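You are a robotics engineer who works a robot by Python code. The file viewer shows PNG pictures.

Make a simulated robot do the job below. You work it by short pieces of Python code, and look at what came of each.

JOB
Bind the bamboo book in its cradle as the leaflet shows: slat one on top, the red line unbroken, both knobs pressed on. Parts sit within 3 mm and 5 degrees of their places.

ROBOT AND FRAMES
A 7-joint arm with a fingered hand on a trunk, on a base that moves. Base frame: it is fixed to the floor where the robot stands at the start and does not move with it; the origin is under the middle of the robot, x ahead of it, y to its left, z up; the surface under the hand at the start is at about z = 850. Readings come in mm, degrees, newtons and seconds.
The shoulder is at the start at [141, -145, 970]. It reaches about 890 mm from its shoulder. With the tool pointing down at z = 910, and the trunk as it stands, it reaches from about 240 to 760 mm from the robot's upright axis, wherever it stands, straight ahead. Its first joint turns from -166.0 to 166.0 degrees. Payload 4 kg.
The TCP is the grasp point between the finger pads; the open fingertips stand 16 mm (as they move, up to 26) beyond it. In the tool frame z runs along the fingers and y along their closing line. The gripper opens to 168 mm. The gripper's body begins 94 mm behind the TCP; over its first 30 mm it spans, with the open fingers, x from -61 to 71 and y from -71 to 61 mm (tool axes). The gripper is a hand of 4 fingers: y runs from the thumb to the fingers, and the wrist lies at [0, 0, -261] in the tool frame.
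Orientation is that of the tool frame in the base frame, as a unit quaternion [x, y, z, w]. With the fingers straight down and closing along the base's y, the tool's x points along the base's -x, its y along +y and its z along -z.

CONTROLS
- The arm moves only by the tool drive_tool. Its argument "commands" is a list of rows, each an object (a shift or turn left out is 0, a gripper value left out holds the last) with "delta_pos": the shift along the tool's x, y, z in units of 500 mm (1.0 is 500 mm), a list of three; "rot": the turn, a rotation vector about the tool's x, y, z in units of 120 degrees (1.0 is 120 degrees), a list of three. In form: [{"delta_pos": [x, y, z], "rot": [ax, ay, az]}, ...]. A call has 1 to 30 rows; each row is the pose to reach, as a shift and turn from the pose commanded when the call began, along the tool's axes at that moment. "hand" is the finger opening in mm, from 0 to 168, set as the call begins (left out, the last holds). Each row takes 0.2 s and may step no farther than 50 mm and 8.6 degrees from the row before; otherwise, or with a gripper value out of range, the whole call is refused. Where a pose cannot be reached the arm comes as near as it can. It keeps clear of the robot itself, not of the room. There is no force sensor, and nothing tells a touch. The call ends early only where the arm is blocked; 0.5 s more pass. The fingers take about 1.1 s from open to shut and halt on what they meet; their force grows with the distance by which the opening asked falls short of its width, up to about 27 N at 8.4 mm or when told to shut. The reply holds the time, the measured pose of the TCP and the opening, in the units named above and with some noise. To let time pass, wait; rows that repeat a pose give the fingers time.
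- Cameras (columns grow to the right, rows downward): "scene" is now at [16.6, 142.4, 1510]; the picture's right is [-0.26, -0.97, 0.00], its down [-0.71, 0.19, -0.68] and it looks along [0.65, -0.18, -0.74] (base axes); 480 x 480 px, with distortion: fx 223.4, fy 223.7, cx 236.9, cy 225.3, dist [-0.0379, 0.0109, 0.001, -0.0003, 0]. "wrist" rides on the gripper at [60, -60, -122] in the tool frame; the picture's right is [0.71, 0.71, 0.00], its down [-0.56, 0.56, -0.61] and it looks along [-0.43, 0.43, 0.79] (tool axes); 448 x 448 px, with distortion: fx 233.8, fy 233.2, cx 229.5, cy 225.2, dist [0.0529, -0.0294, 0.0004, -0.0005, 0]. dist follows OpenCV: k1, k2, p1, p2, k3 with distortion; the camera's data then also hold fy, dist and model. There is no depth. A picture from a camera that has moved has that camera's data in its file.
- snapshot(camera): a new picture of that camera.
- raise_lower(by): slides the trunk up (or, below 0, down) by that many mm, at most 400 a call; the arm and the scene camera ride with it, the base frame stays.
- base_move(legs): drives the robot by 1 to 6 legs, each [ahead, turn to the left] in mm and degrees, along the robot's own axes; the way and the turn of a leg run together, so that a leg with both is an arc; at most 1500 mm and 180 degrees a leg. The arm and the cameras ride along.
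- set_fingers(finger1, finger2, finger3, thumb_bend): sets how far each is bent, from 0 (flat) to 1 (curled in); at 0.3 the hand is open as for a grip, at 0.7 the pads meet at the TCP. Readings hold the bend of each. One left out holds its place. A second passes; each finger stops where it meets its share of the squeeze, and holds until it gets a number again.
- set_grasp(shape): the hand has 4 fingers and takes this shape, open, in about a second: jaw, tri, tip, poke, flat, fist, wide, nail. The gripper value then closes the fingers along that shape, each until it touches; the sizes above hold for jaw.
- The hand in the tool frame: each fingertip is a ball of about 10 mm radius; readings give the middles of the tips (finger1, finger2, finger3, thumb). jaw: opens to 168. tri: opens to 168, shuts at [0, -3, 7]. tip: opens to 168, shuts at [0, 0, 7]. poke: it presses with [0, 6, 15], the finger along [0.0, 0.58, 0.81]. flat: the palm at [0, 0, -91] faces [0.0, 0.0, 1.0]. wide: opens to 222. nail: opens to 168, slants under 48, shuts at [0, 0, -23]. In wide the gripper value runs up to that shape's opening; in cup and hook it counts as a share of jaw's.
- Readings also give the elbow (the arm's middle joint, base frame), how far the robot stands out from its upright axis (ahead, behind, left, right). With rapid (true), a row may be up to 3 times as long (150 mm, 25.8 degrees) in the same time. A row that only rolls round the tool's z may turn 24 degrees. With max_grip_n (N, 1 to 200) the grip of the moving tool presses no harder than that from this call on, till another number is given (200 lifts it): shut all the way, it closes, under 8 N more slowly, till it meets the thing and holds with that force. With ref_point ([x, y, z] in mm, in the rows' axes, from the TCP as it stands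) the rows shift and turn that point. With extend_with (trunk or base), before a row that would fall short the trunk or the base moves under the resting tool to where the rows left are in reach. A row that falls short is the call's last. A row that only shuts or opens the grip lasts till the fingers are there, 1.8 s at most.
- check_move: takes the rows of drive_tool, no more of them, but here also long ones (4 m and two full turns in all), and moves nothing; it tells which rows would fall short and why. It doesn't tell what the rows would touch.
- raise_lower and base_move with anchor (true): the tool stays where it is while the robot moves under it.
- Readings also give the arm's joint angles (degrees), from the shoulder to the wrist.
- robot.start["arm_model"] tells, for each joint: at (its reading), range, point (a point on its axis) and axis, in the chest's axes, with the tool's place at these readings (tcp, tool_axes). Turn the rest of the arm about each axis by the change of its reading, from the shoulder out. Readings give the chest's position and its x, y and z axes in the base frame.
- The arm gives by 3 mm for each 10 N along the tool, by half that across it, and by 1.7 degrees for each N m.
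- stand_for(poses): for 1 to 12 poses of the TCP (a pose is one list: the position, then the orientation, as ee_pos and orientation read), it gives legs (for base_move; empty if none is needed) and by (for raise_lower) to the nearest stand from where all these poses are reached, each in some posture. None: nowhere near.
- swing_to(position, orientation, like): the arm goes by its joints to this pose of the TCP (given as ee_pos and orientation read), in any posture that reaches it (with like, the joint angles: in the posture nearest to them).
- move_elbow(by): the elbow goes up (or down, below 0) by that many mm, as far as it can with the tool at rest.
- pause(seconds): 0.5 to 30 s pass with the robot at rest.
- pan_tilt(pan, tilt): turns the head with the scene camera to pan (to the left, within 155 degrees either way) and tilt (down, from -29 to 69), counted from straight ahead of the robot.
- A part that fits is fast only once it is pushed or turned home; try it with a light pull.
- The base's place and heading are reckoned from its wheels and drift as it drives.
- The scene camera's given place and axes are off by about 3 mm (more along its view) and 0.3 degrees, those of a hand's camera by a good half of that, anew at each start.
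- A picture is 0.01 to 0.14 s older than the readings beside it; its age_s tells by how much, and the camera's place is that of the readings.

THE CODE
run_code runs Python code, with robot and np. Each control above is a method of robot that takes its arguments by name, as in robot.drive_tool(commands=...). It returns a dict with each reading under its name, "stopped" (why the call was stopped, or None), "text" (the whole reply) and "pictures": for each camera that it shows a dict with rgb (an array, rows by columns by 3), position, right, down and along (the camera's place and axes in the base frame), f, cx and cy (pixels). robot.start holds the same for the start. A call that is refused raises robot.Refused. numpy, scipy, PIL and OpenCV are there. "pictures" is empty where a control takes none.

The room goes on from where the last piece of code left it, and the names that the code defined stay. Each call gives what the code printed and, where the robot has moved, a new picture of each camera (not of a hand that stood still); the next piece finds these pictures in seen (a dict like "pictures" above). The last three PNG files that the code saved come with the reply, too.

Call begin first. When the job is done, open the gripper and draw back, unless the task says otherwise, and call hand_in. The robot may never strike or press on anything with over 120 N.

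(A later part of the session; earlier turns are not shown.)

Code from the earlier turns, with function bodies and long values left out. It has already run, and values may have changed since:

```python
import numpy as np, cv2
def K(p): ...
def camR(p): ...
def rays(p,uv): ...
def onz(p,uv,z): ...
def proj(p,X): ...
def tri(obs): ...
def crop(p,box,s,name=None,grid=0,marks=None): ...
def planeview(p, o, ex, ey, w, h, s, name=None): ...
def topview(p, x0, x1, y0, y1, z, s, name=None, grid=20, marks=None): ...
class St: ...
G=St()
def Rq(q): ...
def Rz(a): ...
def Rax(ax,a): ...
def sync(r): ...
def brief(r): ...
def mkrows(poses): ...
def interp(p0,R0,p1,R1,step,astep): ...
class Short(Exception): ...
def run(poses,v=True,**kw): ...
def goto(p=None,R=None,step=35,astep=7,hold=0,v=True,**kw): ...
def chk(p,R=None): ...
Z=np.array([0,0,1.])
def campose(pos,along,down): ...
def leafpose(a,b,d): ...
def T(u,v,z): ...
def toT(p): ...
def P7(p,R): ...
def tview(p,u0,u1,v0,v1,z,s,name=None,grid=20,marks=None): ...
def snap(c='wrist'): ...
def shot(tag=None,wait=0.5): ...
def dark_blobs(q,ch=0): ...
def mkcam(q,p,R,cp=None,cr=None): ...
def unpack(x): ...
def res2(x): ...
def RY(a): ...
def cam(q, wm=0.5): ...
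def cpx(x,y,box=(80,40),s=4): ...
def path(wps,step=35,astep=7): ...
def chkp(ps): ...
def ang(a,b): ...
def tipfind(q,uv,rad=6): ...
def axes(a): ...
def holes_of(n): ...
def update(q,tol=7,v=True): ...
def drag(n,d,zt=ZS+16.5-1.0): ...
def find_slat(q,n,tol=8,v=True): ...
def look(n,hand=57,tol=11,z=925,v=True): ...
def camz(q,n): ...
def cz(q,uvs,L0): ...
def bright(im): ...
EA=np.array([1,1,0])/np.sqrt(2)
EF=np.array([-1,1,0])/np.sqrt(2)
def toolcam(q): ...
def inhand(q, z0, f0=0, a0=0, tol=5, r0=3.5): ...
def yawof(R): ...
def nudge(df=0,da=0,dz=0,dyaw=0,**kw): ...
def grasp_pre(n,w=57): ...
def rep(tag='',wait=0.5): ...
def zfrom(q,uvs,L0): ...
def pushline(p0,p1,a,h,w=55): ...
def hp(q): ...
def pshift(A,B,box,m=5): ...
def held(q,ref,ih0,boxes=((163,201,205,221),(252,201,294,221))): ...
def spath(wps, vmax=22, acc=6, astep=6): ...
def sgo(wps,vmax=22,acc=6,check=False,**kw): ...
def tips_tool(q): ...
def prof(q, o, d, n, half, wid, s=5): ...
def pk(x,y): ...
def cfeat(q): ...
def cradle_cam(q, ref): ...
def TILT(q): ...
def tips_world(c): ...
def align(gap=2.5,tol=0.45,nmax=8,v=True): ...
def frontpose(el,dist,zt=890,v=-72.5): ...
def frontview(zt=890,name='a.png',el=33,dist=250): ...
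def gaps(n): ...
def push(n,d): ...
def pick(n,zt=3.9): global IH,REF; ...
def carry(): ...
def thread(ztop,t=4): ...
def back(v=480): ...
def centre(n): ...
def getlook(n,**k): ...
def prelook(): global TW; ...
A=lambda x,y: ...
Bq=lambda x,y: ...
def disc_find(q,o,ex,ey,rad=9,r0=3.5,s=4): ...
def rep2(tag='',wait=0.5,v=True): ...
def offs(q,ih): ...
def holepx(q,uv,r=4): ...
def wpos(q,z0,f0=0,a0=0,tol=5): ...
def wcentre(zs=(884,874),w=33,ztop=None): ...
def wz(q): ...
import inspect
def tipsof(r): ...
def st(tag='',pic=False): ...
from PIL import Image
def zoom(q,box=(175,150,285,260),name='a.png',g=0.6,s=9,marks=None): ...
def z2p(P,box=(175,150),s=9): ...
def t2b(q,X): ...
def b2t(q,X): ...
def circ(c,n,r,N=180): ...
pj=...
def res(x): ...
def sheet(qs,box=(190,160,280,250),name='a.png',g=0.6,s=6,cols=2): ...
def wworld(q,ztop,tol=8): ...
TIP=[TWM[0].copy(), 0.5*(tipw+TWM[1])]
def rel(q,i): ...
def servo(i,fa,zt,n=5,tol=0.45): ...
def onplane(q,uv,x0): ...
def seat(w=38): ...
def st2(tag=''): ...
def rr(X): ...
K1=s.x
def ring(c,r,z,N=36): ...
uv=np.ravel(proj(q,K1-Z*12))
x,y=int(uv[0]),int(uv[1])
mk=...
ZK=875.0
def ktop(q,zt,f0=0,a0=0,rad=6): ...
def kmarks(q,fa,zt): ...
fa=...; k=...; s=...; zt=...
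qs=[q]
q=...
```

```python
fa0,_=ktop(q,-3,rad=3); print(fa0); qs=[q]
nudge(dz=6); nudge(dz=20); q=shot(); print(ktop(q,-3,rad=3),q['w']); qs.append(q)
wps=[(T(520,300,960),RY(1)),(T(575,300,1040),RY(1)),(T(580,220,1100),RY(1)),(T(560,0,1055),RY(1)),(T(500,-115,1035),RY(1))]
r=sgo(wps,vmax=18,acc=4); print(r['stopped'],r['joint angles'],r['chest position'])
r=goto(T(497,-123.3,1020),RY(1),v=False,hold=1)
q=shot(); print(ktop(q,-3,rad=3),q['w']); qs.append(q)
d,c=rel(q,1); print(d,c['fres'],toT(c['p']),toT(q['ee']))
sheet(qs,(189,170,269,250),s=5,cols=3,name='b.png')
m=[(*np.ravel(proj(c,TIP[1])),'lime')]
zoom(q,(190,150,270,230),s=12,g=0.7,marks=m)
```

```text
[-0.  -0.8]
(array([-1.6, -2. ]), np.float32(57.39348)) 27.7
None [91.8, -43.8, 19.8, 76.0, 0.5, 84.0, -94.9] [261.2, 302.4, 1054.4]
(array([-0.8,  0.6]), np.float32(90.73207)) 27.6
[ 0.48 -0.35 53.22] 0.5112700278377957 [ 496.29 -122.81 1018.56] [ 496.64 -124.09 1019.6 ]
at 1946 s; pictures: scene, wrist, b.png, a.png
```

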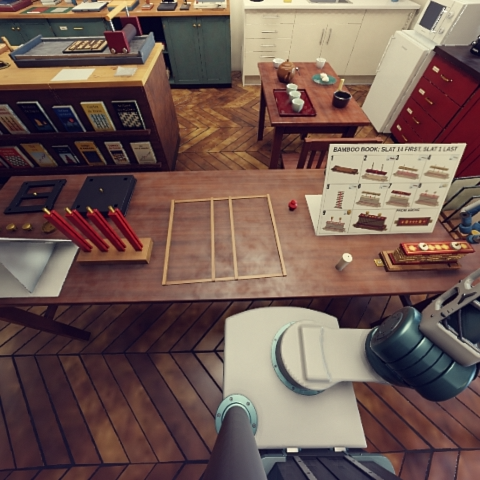

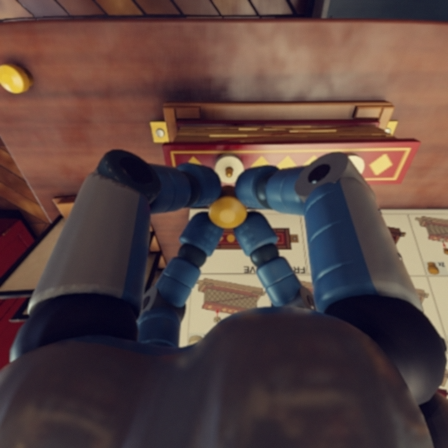

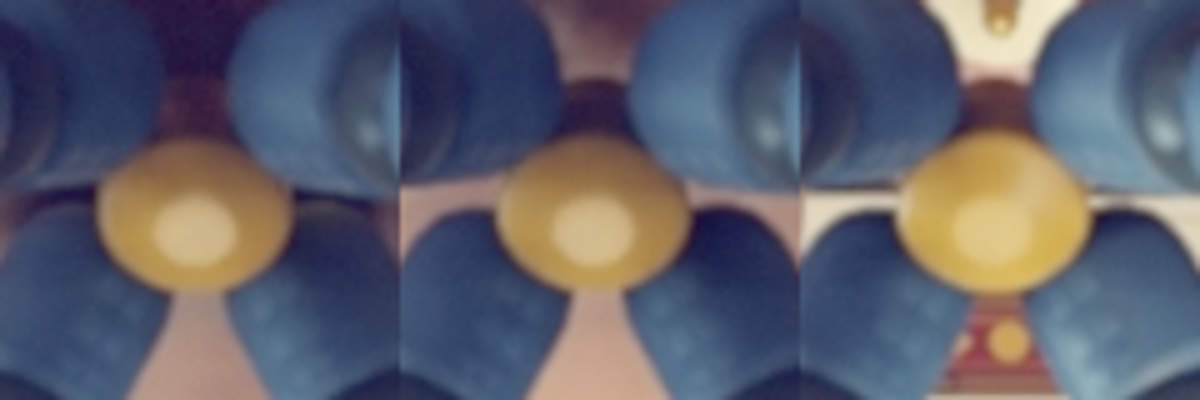

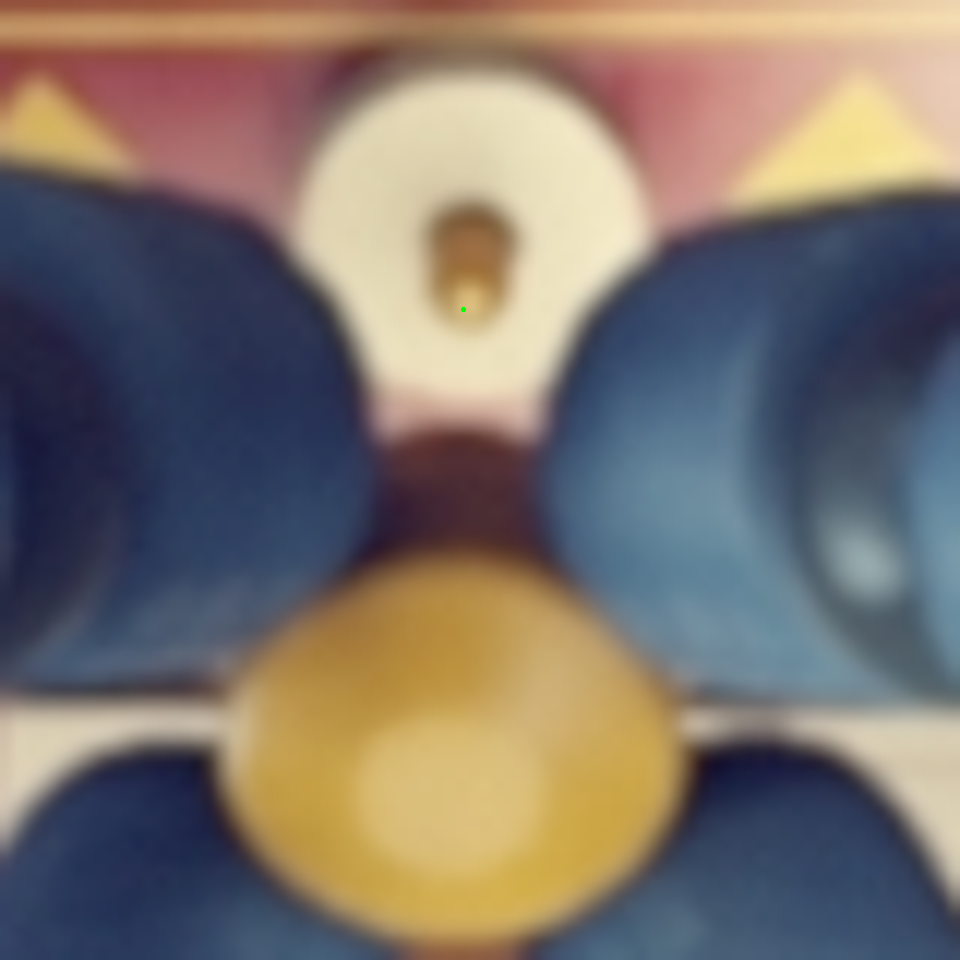

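```python
def pix2tool(q,uv,zt):
    a=b2t(q,onz(q,uv,q['ee'][2]-50))[0]; b=b2t(q,onz(q,uv,q['ee'][2]+50))[0]
    t=(zt-a[2])/(b[2]-a[2]); X=a+t*(b-a); return np.round([X@EF,X@EA],2)
print('top',pix2tool(q,(227.1,215.9),-3),pix2tool(q,(227.1,215.9),-2))
print('base near edge',pix2tool(q,(228.0,184.9),22),pix2tool(q,(228.0,184.9),21))
print('post tip', toT(onz(c,(228.55,174.6),965.35)), toT(TIP[1]))
q,c,d=servo(1,(-0.3,-0.6),25.5,tol=0.4)
zoom(q,(190,160,270,240),s=12,g=0.6,marks=[(*np.ravel(proj(c,TIP[1])),'lime')])
```

```text
top [-1.49  0.44] [-0.78  0.43]
base near edge [-9.44  0.99] [-9.97  0.99]
post tip [ 496.2  -122.99  965.35] [ 496.81 -123.31  965.35]
tip in tool f,a,z [ 0.47 -0.28 53.49] fres 0.45 ee z 1019.6
tip in tool f,a,z [ 0.55 -0.39 25.4 ] fres 0.41 ee z 991.2
tip in tool f,a,z [-0.61 -1.39 25.07] fres 0.45 ee z 990.9
tip in tool f,a,z [-0.61 -1.34 25.79] fres 0.55 ee z 990.3
tip in tool f,a,z [-0.43  0.1  26.12] fres 0.39 ee z 991.5
at 1953 s; pictures: scene, wrist, a.png
```

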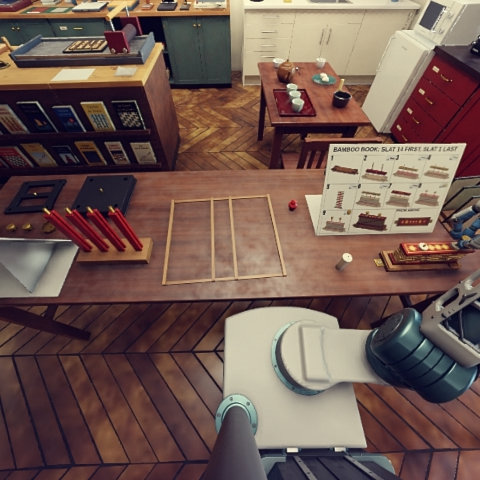

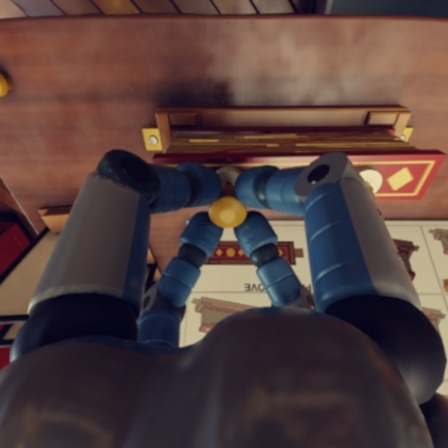

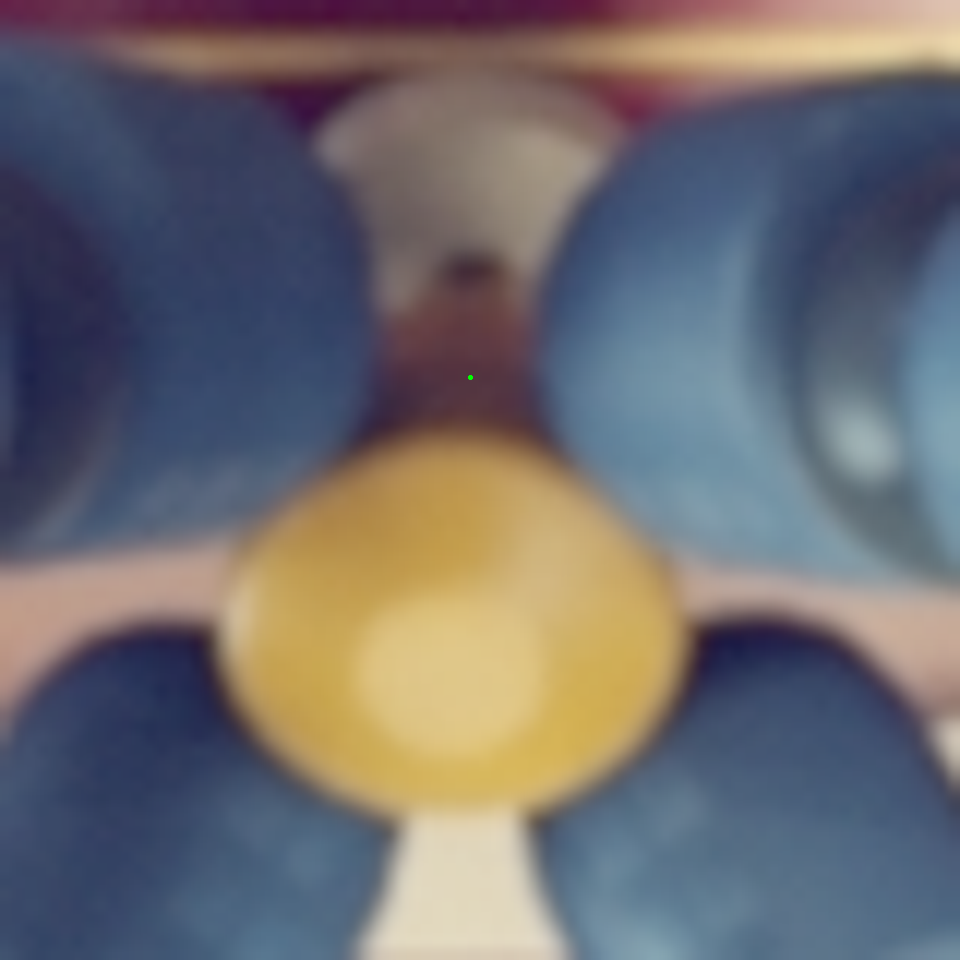

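```python
tc=toolcam(q); print({k:np.round(v,3) for k,v in tc.items() if k in('position','right','down','along')})
def pix2tool(q,uv,zt):
    X=onz(toolcam(q),uv,zt); return np.round([X@EF,X@EA],2)
print('top',pix2tool(q,(227.1,215.9),-3),pix2tool(q,(227.1,215.9),-2))
print('base near edge',pix2tool(q,(227.6,184.9),22),pix2tool(q,(227.6,184.9),21))
print('washer A hole (ref)',pix2tool(q,(227.1,209.5),3.5))
print(np.round(rel(q,1)[0],2))
def ktop(q,zt,f0=0,a0=0,rad=6):
    img=q['rgb'].astype(np.float32); tc=toolcam(q)
    from scipy.ndimage import map_coordinates
    Y=(img[...,0]+img[...,1])/2-img[...,2]
    def score(f,a):
        c=EF*f+EA*a+np.array([0,0,zt+4.2])
        out=[]
        for r_ in (10.8,13.4):
            P=pj(tc,circ(c,np.array([0,0,1.]),r_,72))
            out.append(map_coordinates(Y,[P[:,1],P[:,0]],order=1))
        return np.mean(out[0]-out[1])
    g=[(score(f,a),f,a) for f in np.arange(f0-rad,f0+rad+.1,1) for a in np.arange(a0-rad,a0+rad+.1,1)]
    _,f,a=max(g)
    g=[(score(f+i,a+j),f+i,a+j) for i in np.arange(-1,1.01,.2) for j in np.arange(-1,1.01,.2)]
    s,f,a=max(g)
    return np.array([f,a]),s
def kmarks(q,fa,zt):
    mk=[]; tc=toolcam(q)
    for r_,dz,col in ((4.8,0,'red'),(12,4.2,'lime'),(8.5,25,'cyan')):
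        mk+=[(*p,col) for p in pj(tc,circ(EF*fa[0]+EA*fa[1]+np.array([0,0,zt+dz]),np.array([0,0,1.]),r_,24))]
    return mk
fa,s=ktop(q,-3,rad=3); print(fa)
zoom(q,(190,160,270,240),s=12,g=0.6,marks=kmarks(q,fa,-3))
```

```text
{'position': array([  59.92,  -59.52, -121.94]), 'right': array([ 0.71,  0.71, -0.  ]), 'down': array([-0.56,  0.56, -0.61]), 'along': array([-0.43,  0.44,  0.79])}
top [ 0.83 -0.86] [ 1.55 -0.87]
base near edge [-7.49 -0.62] [-8.02 -0.62]
washer A hole (ref) [ 0.39 -0.9 ]
[-0.43  0.1  26.12]
[ 1.4 -0.8]
at 1953 s; pictures: a.png
```

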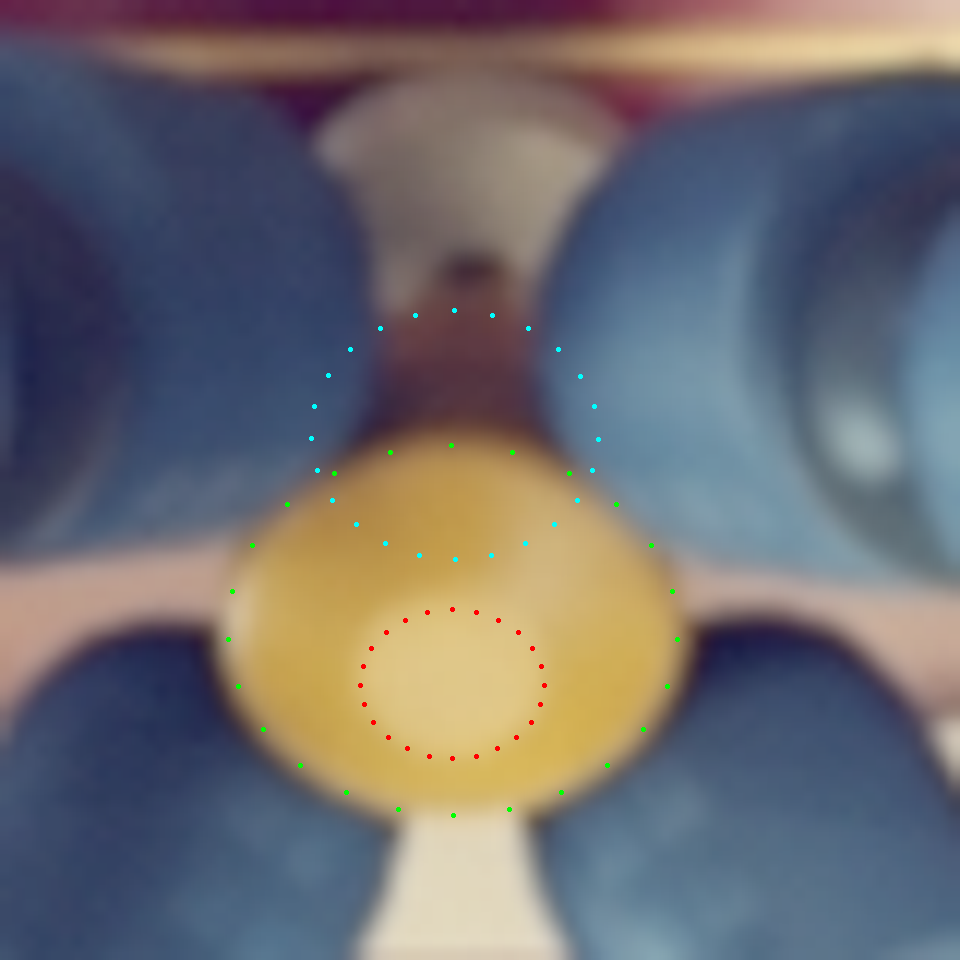

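```python
def klog(i,tag=''):
    q=shot(); d,c=rel(q,i); fa,s=ktop(q,-3,1,-0.5,rad=3)
    print(tag,'cmd %.1f ee %.1f'%(G.p[2],q['ee'][2]),'tip',np.round(d,2),'fres %.2f'%c['fres'],'knob',np.round(fa,1),'w',q['w'])
    return q,d
nudge(df=-0.9,da=0.7,dz=-1.8,hold=1); q,d=klog(1); qs=[q]
for k in range(5):
    e=np.clip(d[:2]-[0.5,-0.6],-0.6,0.6)*(0.8 if d[2]>19 else 0)
    nudge(df=e[0],da=e[1],dz=-2.2); q,d=klog(1); qs.append(q)
    if q['ee'][2]-G.p[2]>2.5: break
sheet(qs,(198,165,258,235),s=6,cols=3)
```

```text
cmd 989.8 ee 989.1 tip [ 0.14 -1.87 23.53] fres 0.53 knob [ 1.4 -0.7] w 27.3
 cmd 987.6 ee 987.7 tip [ 0.27 -1.61 21.91] fres 0.41 knob [ 1.4 -0.7] w 27.3
 cmd 985.4 ee 984.4 tip [ 0.34 -1.28 19.6 ] fres 0.53 knob [ 1.4 -0.7] w 27.3
 cmd 983.2 ee 983.7 tip [ 1.1  -0.57 17.75] fres 0.63 knob [ 1.6 -0.7] w 27.2
 cmd 981.0 ee 982.9 tip [ 0.95 -0.52 16.29] fres 0.58 knob [ 1.6 -0.7] w 27.2
 cmd 978.8 ee 977.5 tip [ 0.67 -0.17 12.48] fres 0.56 knob [ 1.6 -0.7] w 27.3
at 1961 s; pictures: scene, wrist, a.png
```

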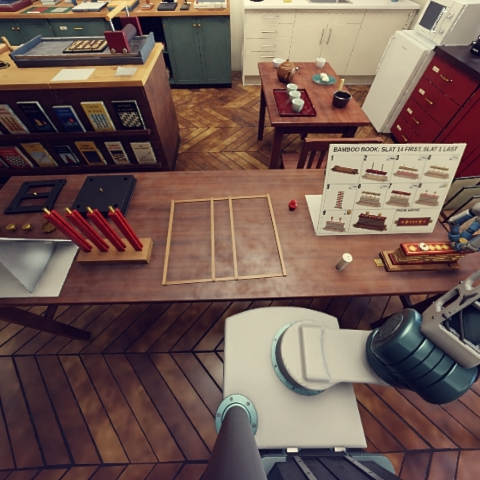

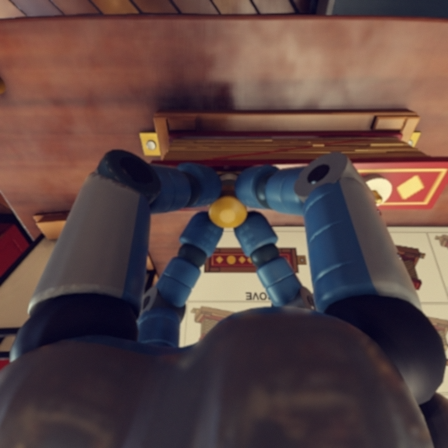

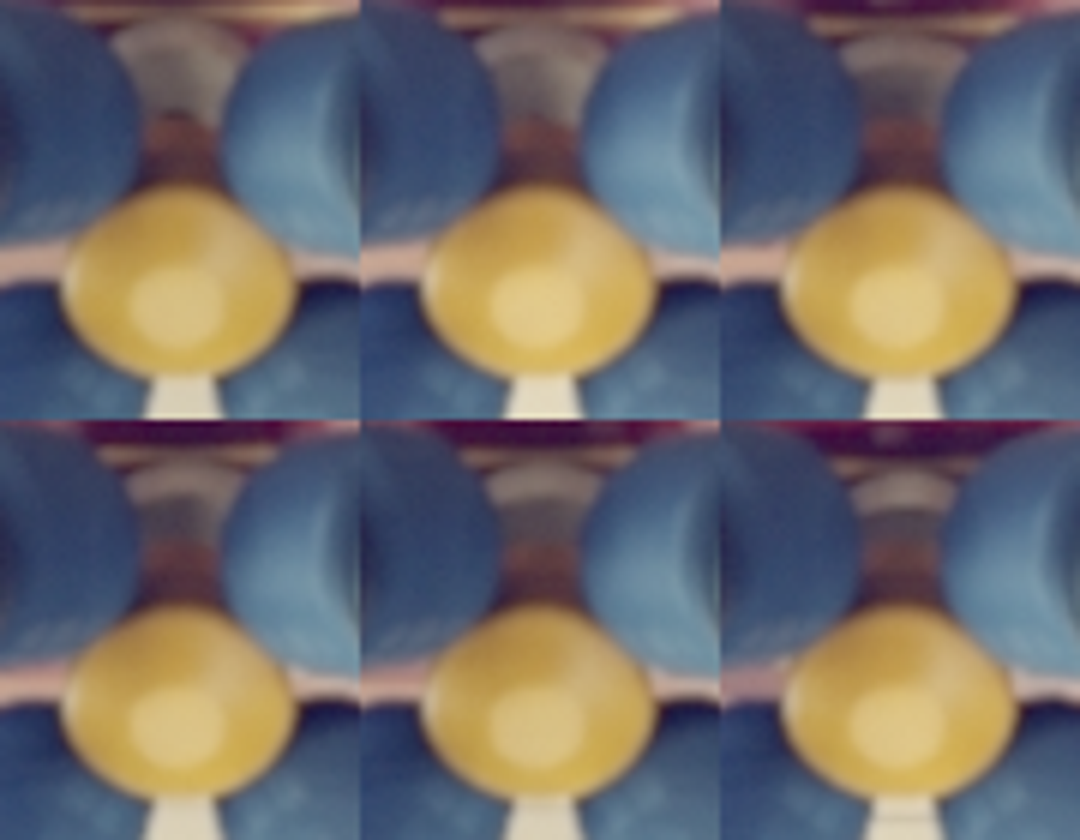

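```python
qs=[]
for k in range(6):
    nudge(dz=-2.0); q,d=klog(1); qs.append(q); print('     ',q['tips'].tolist())
    if q['ee'][2]-G.p[2]>4.0: break
sheet(qs,(198,165,258,235),s=6,cols=3)
```

```text
cmd 976.8 ee 977.2 tip [ 0.44  0.   11.17] fres 0.36 knob [ 1.6 -0.7] w 27.3
      [[19.0, -0.3, 4.5], [0.0, 18.2, 4.9], [-19.0, 0.8, 4.6], [-0.1, -19.9, 5.4]]
 cmd 974.8 ee 976.2 tip [-0.03 -0.73  9.76] fres 0.68 knob [ 2.  -0.5] w 27.8
      [[19.0, -0.3, 4.5], [0.0, 18.2, 4.9], [-19.0, 0.8, 4.6], [-0.1, -19.9, 5.4]]
 cmd 972.8 ee 975.9 tip [-0.17 -0.71  9.28] fres 0.72 knob [ 2.2 -0.7] w 27.8
      [[19.0, -0.3, 4.5], [-0.5, 18.1, 4.2], [-19.0, 0.8, 4.6], [-0.1, -19.9, 5.4]]
 cmd 970.8 ee 975.4 tip [-0.1  -0.81  9.14] fres 0.63 knob [ 2.4 -0.7] w 28.1
      [[19.0, -0.3, 4.5], [-0.5, 18.1, 4.2], [-19.0, 0.8, 4.6], [-0.1, -19.9, 5.4]]
at 1965 s; pictures: scene, wrist, a.png
```

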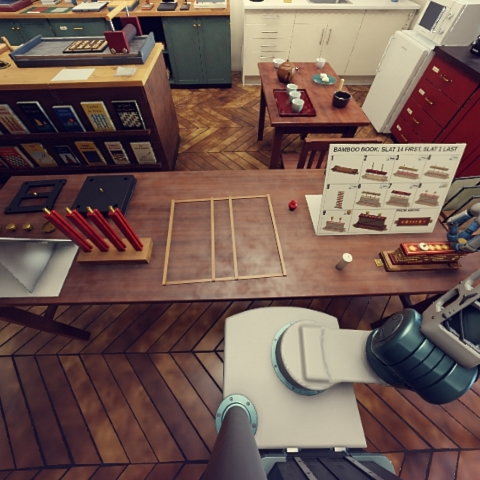

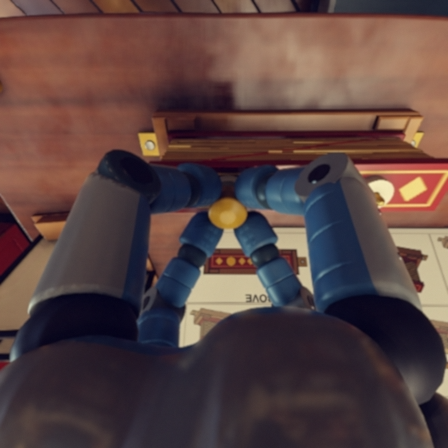

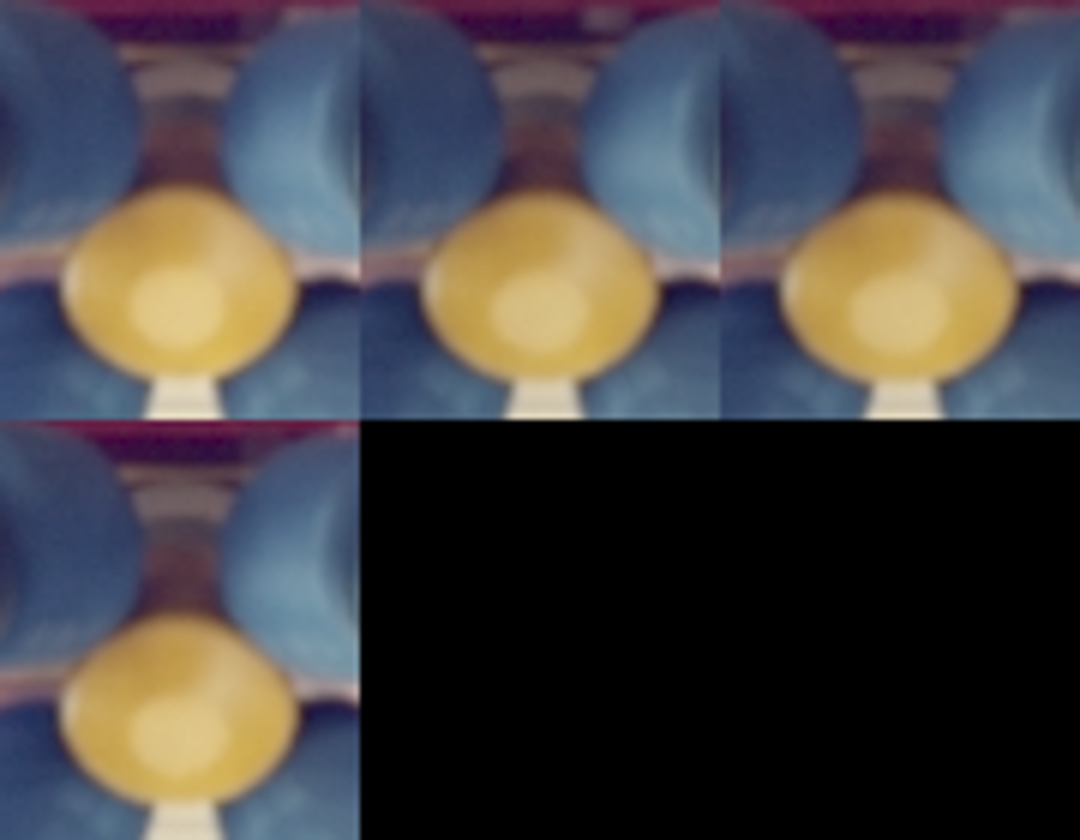

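```python
qs=[]
for z in (975.0,977.0,978.5,980.0):
    nudge(dz=z-G.p[2],hold=1); q,d=klog(1); qs.append(q)
sheet(qs,(188,140,268,235),s=6,cols=2)
```

```text
cmd 975.0 ee 976.3 tip [ 0.7  -0.03 10.81] fres 0.45 knob [ 2.  -0.5] w 27.5
 cmd 977.0 ee 976.8 tip [ 0.67 -0.05 11.33] fres 0.45 knob [ 1.6 -0.7] w 27.5
 cmd 978.5 ee 977.2 tip [ 0.38 -0.6  11.33] fres 0.39 knob [ 1.4 -0.5] w 27.4
 cmd 980.0 ee 978.1 tip [ 0.19 -0.73 12.64] fres 0.45 knob [ 1.2 -0.5] w 27.2
at 1971 s; pictures: scene, wrist, a.png
```

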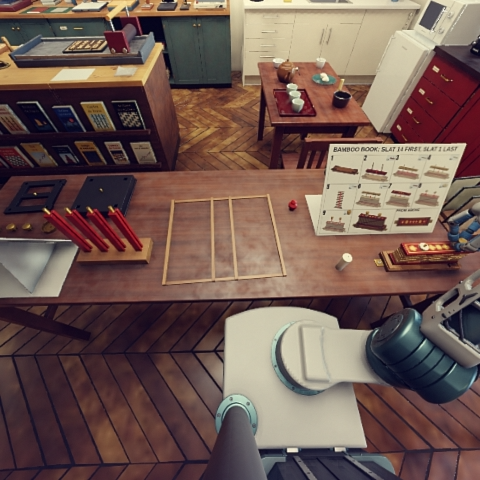

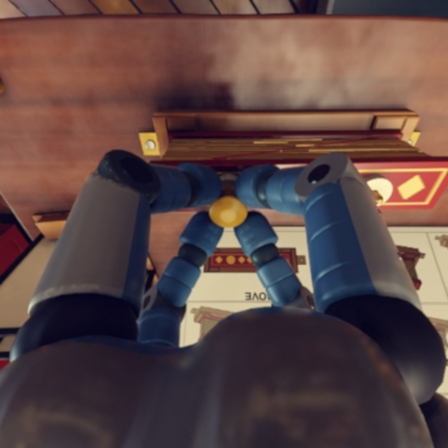

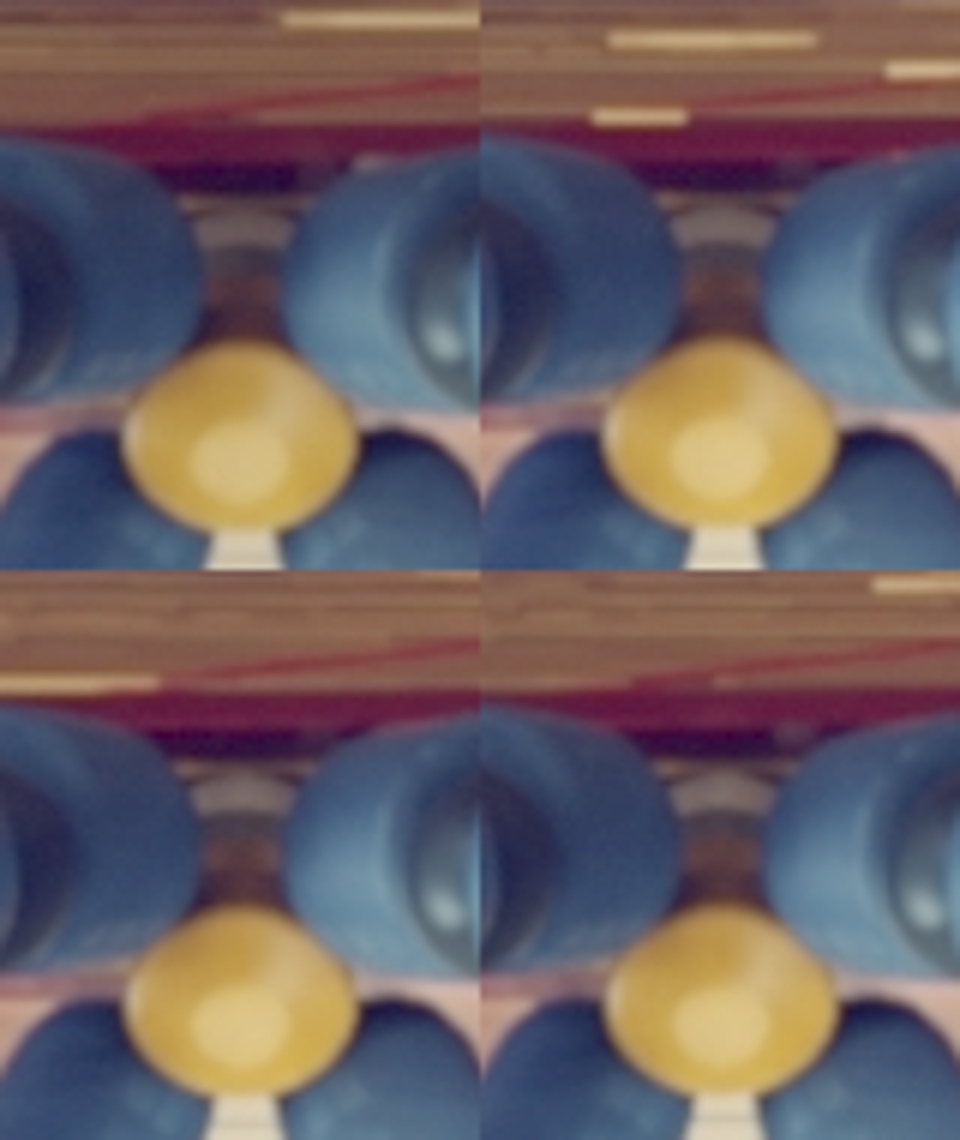

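```python
nudge(dz=1.5,hold=2); q,d=klog(1); qs.append(q)
sheet([qs[1],qs[-1]],(128,100,288,235),s=4,cols=2)
```

```text
cmd 981.5 ee 981.4 tip [ 0.33 -0.92 14.61] fres 0.43 knob [ 1.2 -0.5] w 27.1
at 1973 s; pictures: scene, wrist, a.png
```

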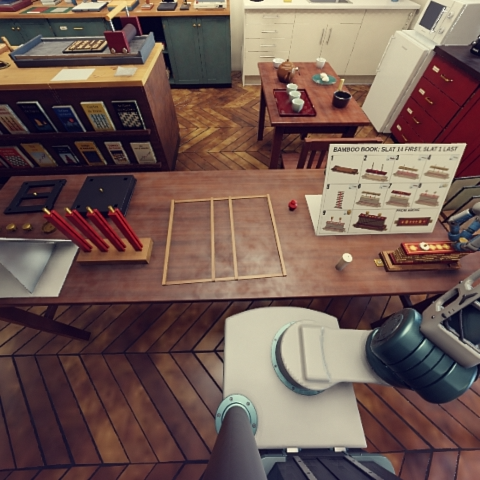

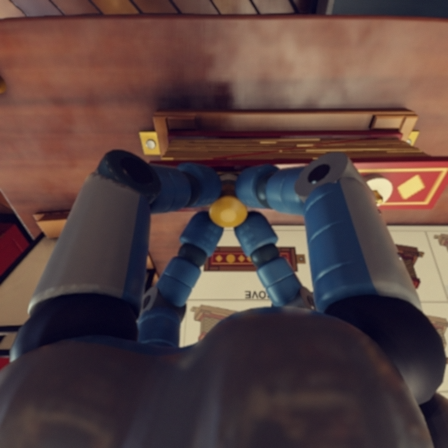

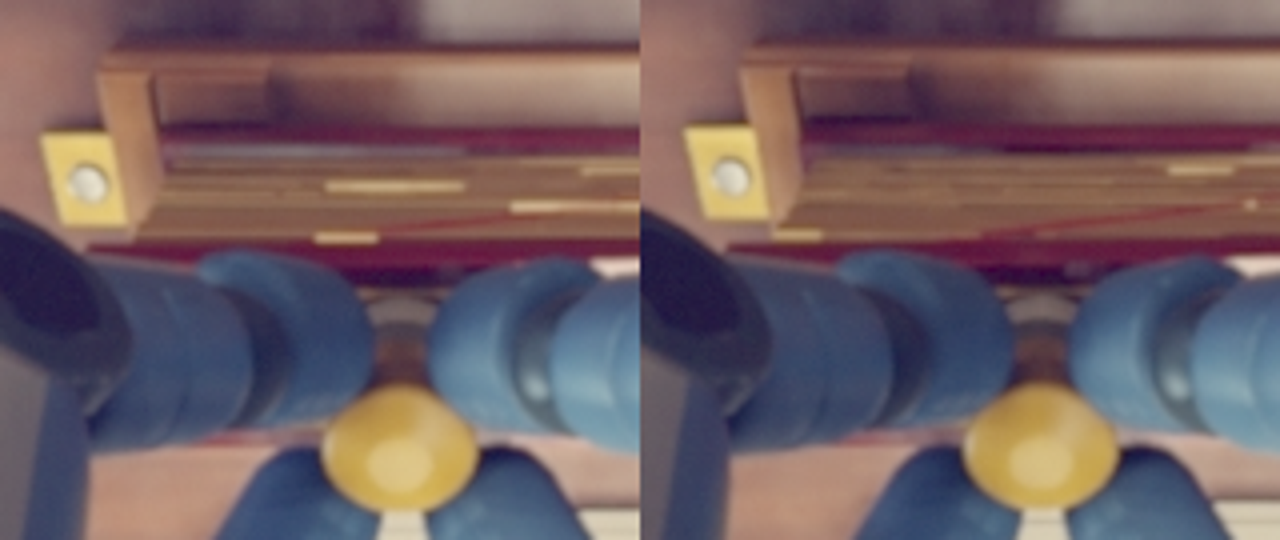

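```python
qs=[]
for z in (978.5,975.5,972.5,970.5,975.5):
    nudge(dz=z-G.p[2],hold=1); q,d=klog(1); qs.append(q)
goto(hand=30,hold=4,v=False)
goto(hand=46,hold=4,v=False); qs.append(shot())
nudge(dz=20); nudge(dz=25,hand=100,hold=2)
q=shot(); d,c=rel(q,1)
mk=[(*p,'lime') for p in pj(c,ring(TIP[1],4.8,979.3,12))]
zoom(q,(130,90,410,230),s=5,g=0.8,marks=mk)
```

```text
cmd 978.5 ee 978.1 tip [ 0.85 -0.6  11.42] fres 0.51 knob [ 1.2 -0.3] w 27.1
 cmd 975.5 ee 975.4 tip [ 0.49 -0.48 10.21] fres 0.49 knob [ 1.8 -0.5] w 27.6
 cmd 972.5 ee 977.2 tip [ 0.28 -0.44  9.38] fres 0.48 knob [ 2.2 -0.7] w 27.7
 cmd 970.5 ee 976.9 tip [ 0.52 -0.65  9.  ] fres 0.51 knob [ 2.4 -0.7] w 27.8
 cmd 975.5 ee 977.7 tip [ 0.48 -0.67 10.05] fres 0.50 knob [ 1.8 -0.7] w 26.6
at 1985 s; pictures: scene, wrist, a.png
```

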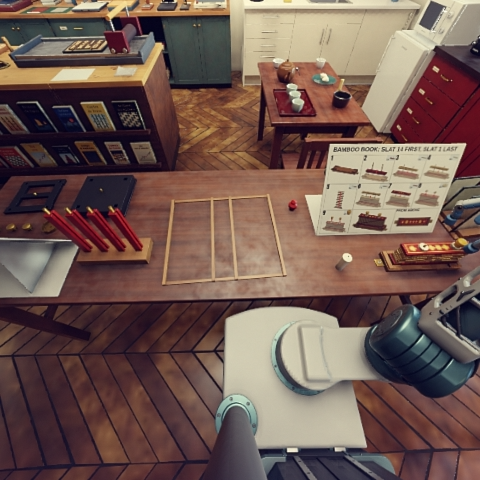

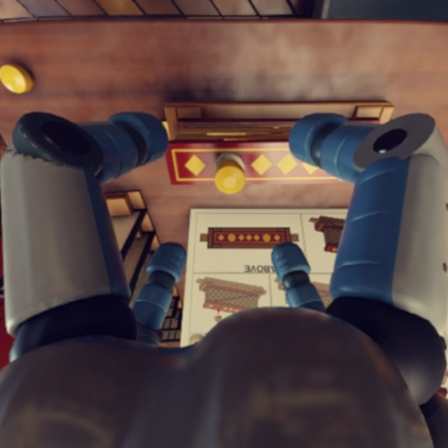

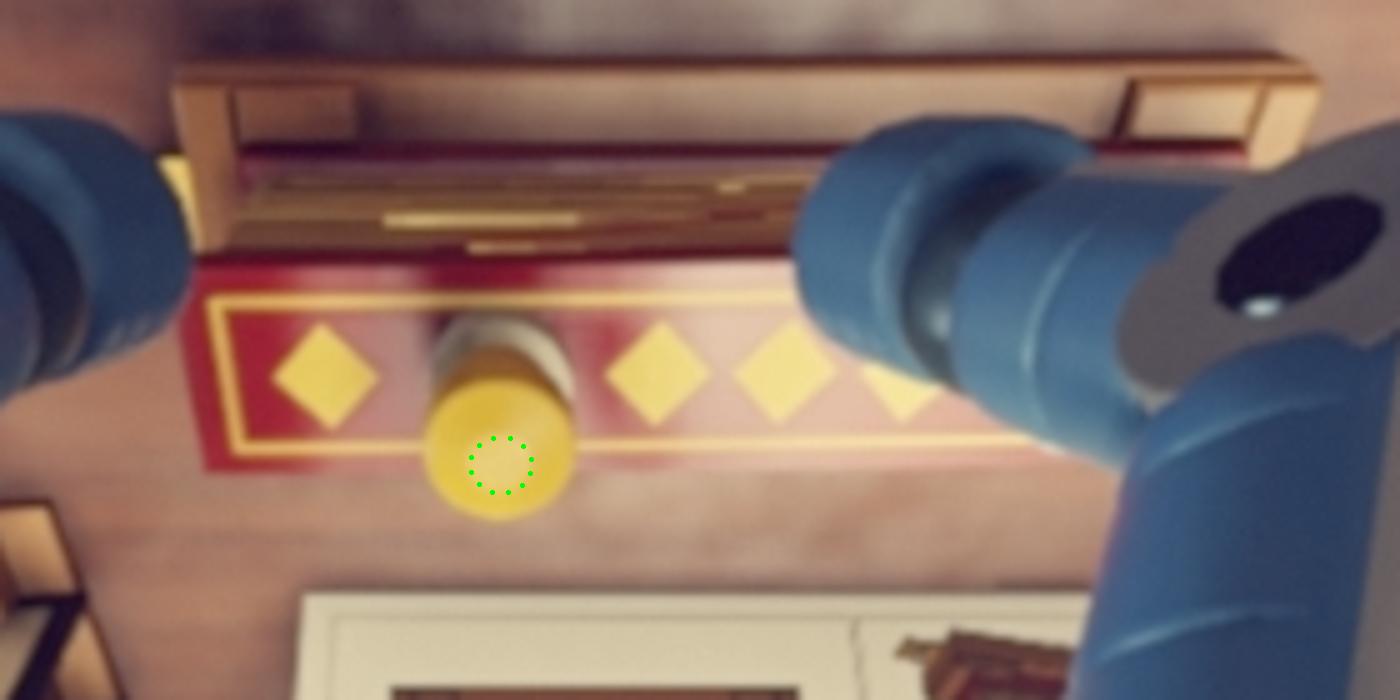

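```python
K2=onz(q,(14,79),873); print(toT(K2))
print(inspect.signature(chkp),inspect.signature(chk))
k=toT(K2)
wps=[(T(470,-250,1020),RY(1)),(T(k[0],k[1],960),RY(1)),(T(k[0],k[1],870),RY(1))]
try: print(chkp(wps))
except Exception as e: print('E',e)
from scipy.spatial.transform import Rotation as Rot
qq=Rot.from_matrix(RY(1)).as_quat().tolist()
print(robot.stand_for(poses=[list(map(float,T(k[0],k[1],z)))+qq for z in (870,960)])['text'])
```

```text
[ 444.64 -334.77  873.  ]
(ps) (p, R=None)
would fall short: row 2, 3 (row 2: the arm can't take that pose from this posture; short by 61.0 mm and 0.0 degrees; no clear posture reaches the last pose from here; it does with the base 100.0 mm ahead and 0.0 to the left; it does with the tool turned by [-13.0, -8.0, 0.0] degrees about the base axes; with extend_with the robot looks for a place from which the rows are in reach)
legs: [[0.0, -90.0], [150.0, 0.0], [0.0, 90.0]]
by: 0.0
at 1985 s; pictures: scene, wrist
```

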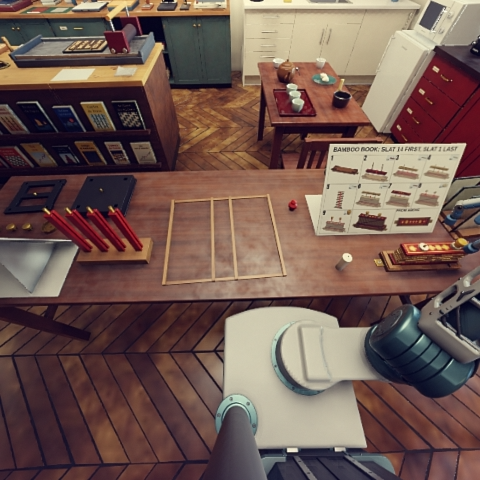

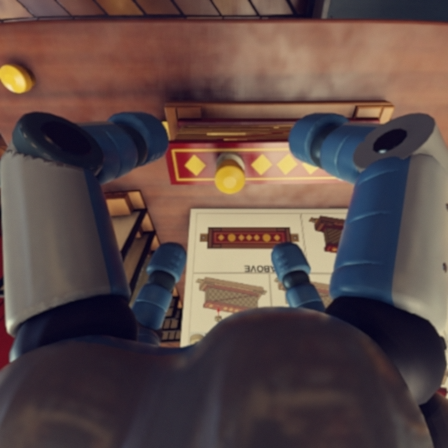

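```python
r=sgo([(T(520,-80,1070),RY(1)),(T(560,20,1100),RY(1)),(T(580,220,1120),RY(1)),(T(590,380,1120),RY(1))],vmax=22,acc=5,hand=46)
print(r['stopped'],r['joint angles'],r['chest position'],r['stands out'])
P=[]
for pan,tilt in ((-60,69),(-150,55),(150,55)):
    r=robot.pan_tilt(pan=pan,tilt=tilt); P.append(snap('scene'))
from PIL import ImageDraw
ims=[]
for p in P:
    I=Image.fromarray((255*(p['rgb']/255.)**0.7).astype(np.uint8)).resize((720,720),Image.BICUBIC); d=ImageDraw.Draw(I)
    for u in range(-600,601,200):
        for v in range(-400,801,200):
            X=T(u,v,0)
            if (X-p['position'])@p['along']<200: continue
            x,y=np.ravel(proj(p,X))*1.5
            if 0<x<720 and 0<y<720: d.ellipse((x-2,y-2,x+2,y+2),fill='lime'); d.text((x+3,y),'%d,%d'%(u/100,v/100),fill='lime')
    ims.append(I)
for I,n in zip(ims,'abc'): I.save(n+'.png')
```

```text
None [44.9, -75.0, -8.8, 93.5, -2.5, 95.3, -13.9] [260.2, 302.4, 1053.2] [481.0, 255.0, 267.0, 267.0]
at 1999 s; pictures: scene, wrist, a.png, b.png, c.png
```

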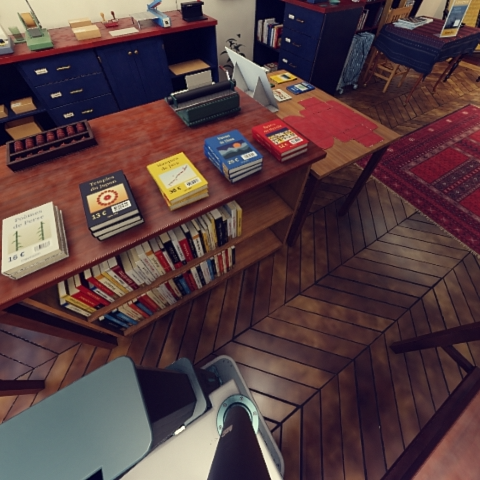

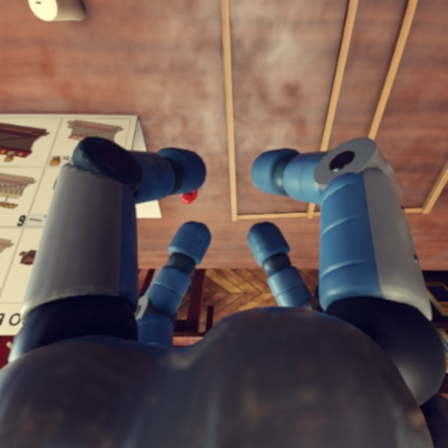

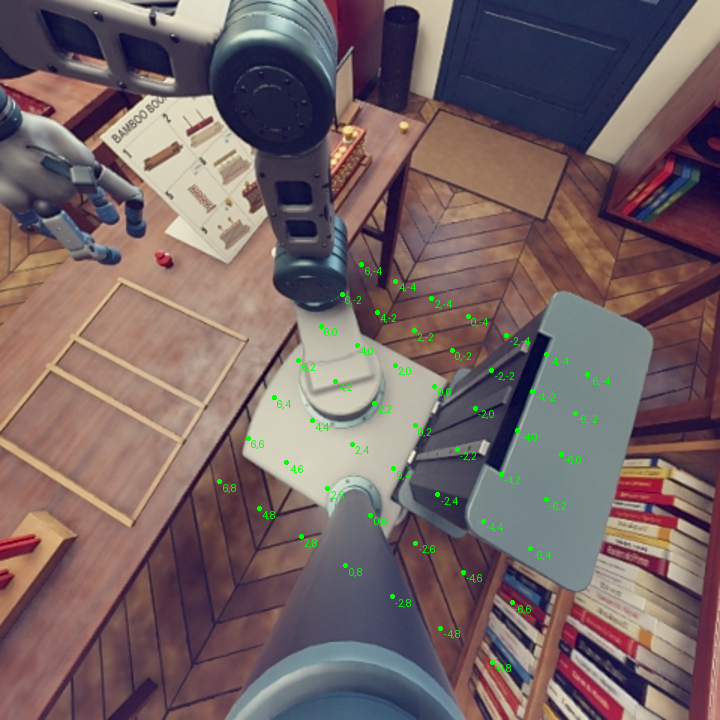

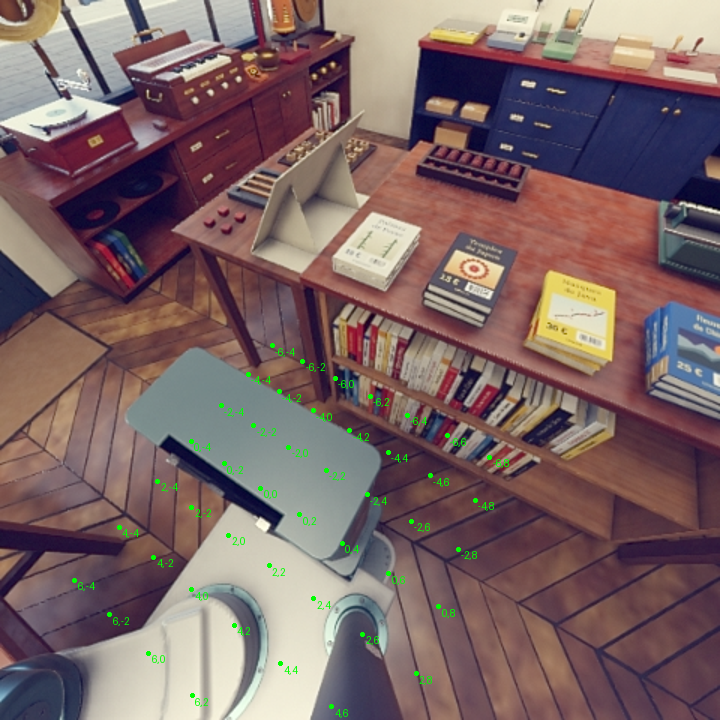

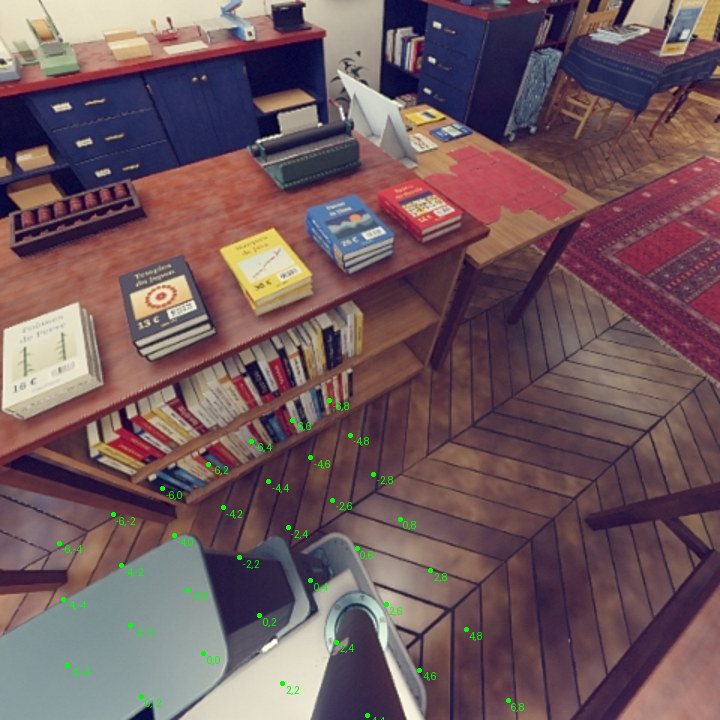

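```python
p=P[1]
foot=onz(p,np.array([326,403])/1.5,0); print('leg foot',toT(foot))
print('shelf base',toT(onz(p,np.array([530,497])/1.5,0)))
for z in (700,750,800,850,900):
    print(z,[np.round(toT(onz(p,np.array(uv)/1.5,z))[:2]) for uv in ((302,280),(500,362),(715,447))], np.round(toT(onz(P[2],np.array([487,228])/1.5,z))[:2]))
print('work table leg',toT(onz(P[0],np.array([385,287])/1.5,0)))
print('robot',toT(np.array([253.7,299.9,0])))
```

```text
leg foot [-463.13   32.06    0.  ]
shelf base [-523.08  997.48    0.  ]
700 [array([-557.,  -63.]), array([-568.,  603.]), array([-591., 1136.])] [-618. 1544.]
750 [array([-519.,  -29.]), array([-529.,  596.]), array([-551., 1095.])] [-577. 1483.]
800 [array([-481.,    5.]), array([-491.,  589.]), array([-511., 1055.])] [-535. 1422.]
850 [array([-443.,   40.]), array([-452.,  581.]), array([-471., 1015.])] [-493. 1360.]
900 [array([-405.,   74.]), array([-414.,  574.]), array([-431.,  974.])] [-451. 1299.]
work table leg [ 433.02 -342.42    0.  ]
robot [167.44 355.34   0.  ]
at 1999 s; pictures: none, as the robot has not moved
```

```python
robot.pan_tilt(pan=0,tilt=55)
r=robot.base_move(legs=[[-70,0],[0,25],[-130,0],[0,-50],[130,0],[0,25]])
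print(r['stopped']); print(r['text'])
x,y,h=r['robot x, y, heading']; print(toT(np.array([x,y,0.])),h)
sync(r)
```

```text
None
t: 2009.5
ee_pos: [574.8, 131.0, 1118.4]
orientation: [0.491, 0.871, -0.002, 0.001]
width: 46.8
shape: jaw
bend: [0.59, 0.59, 0.59, 0.59]
fingertips: [[31.8, 0.1, 7.1], [0.0, 32.2, 5.6], [-31.8, -0.5, 6.3], [0.1, -32.9, 7.0]]
joint angles: [44.9, -74.9, -8.9, 93.8, -2.3, 95.2, -14.2]
elbow: [300.6, 55.5, 1319.7]
trunk travel left (down, up): [-537.0, 53.0]
robot x, y, heading: [170.7, 219.2, -15.4]
stands out: [481.0, 255.0, 267.0, 267.0]
chest position: [166.8, 217.4, 1053.4]
chest axes: [[0.9647, -0.2633, 0.0], [0.2633, 0.9647, 0.0001], [-0.0001, -0.0001, 1.0]]
head pan, tilt: [0.1, 55.0]
[108.15 255.91   0.  ] -15.4
at 2010 s; pictures: scene, wrist
```

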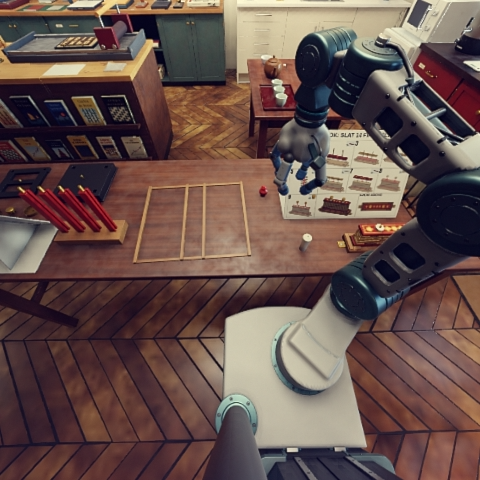

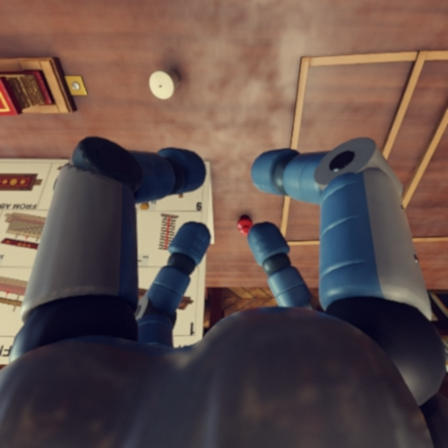

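```python
q=shot(); print('candle',toT(onz(q,(162,85),925)))
r=robot.base_move(legs=[[55,0]]); sync(r); print(r['stopped'])
x,y,h=r['robot x, y, heading']; print(toT(np.array([x,y,0.])),h, toT(G.p))
wps=[(T(570,100,1100),RY(1)),(T(540,-40,1070),RY(1)),(T(500,-73,1040),RY(1)),(T(470,-250,1030),RY(1)),(T(445,-335,960),RY(1)),(T(445,-335,868),RY(1))]
print(chkp(wps))
```

```text
candle [477.83 196.3  925.  ]
None
[157.96 256.63   0.  ] -15.0 [ 576.63  275.94 1118.7 ]
every row is in reach
at 2011 s; pictures: scene, wrist
```

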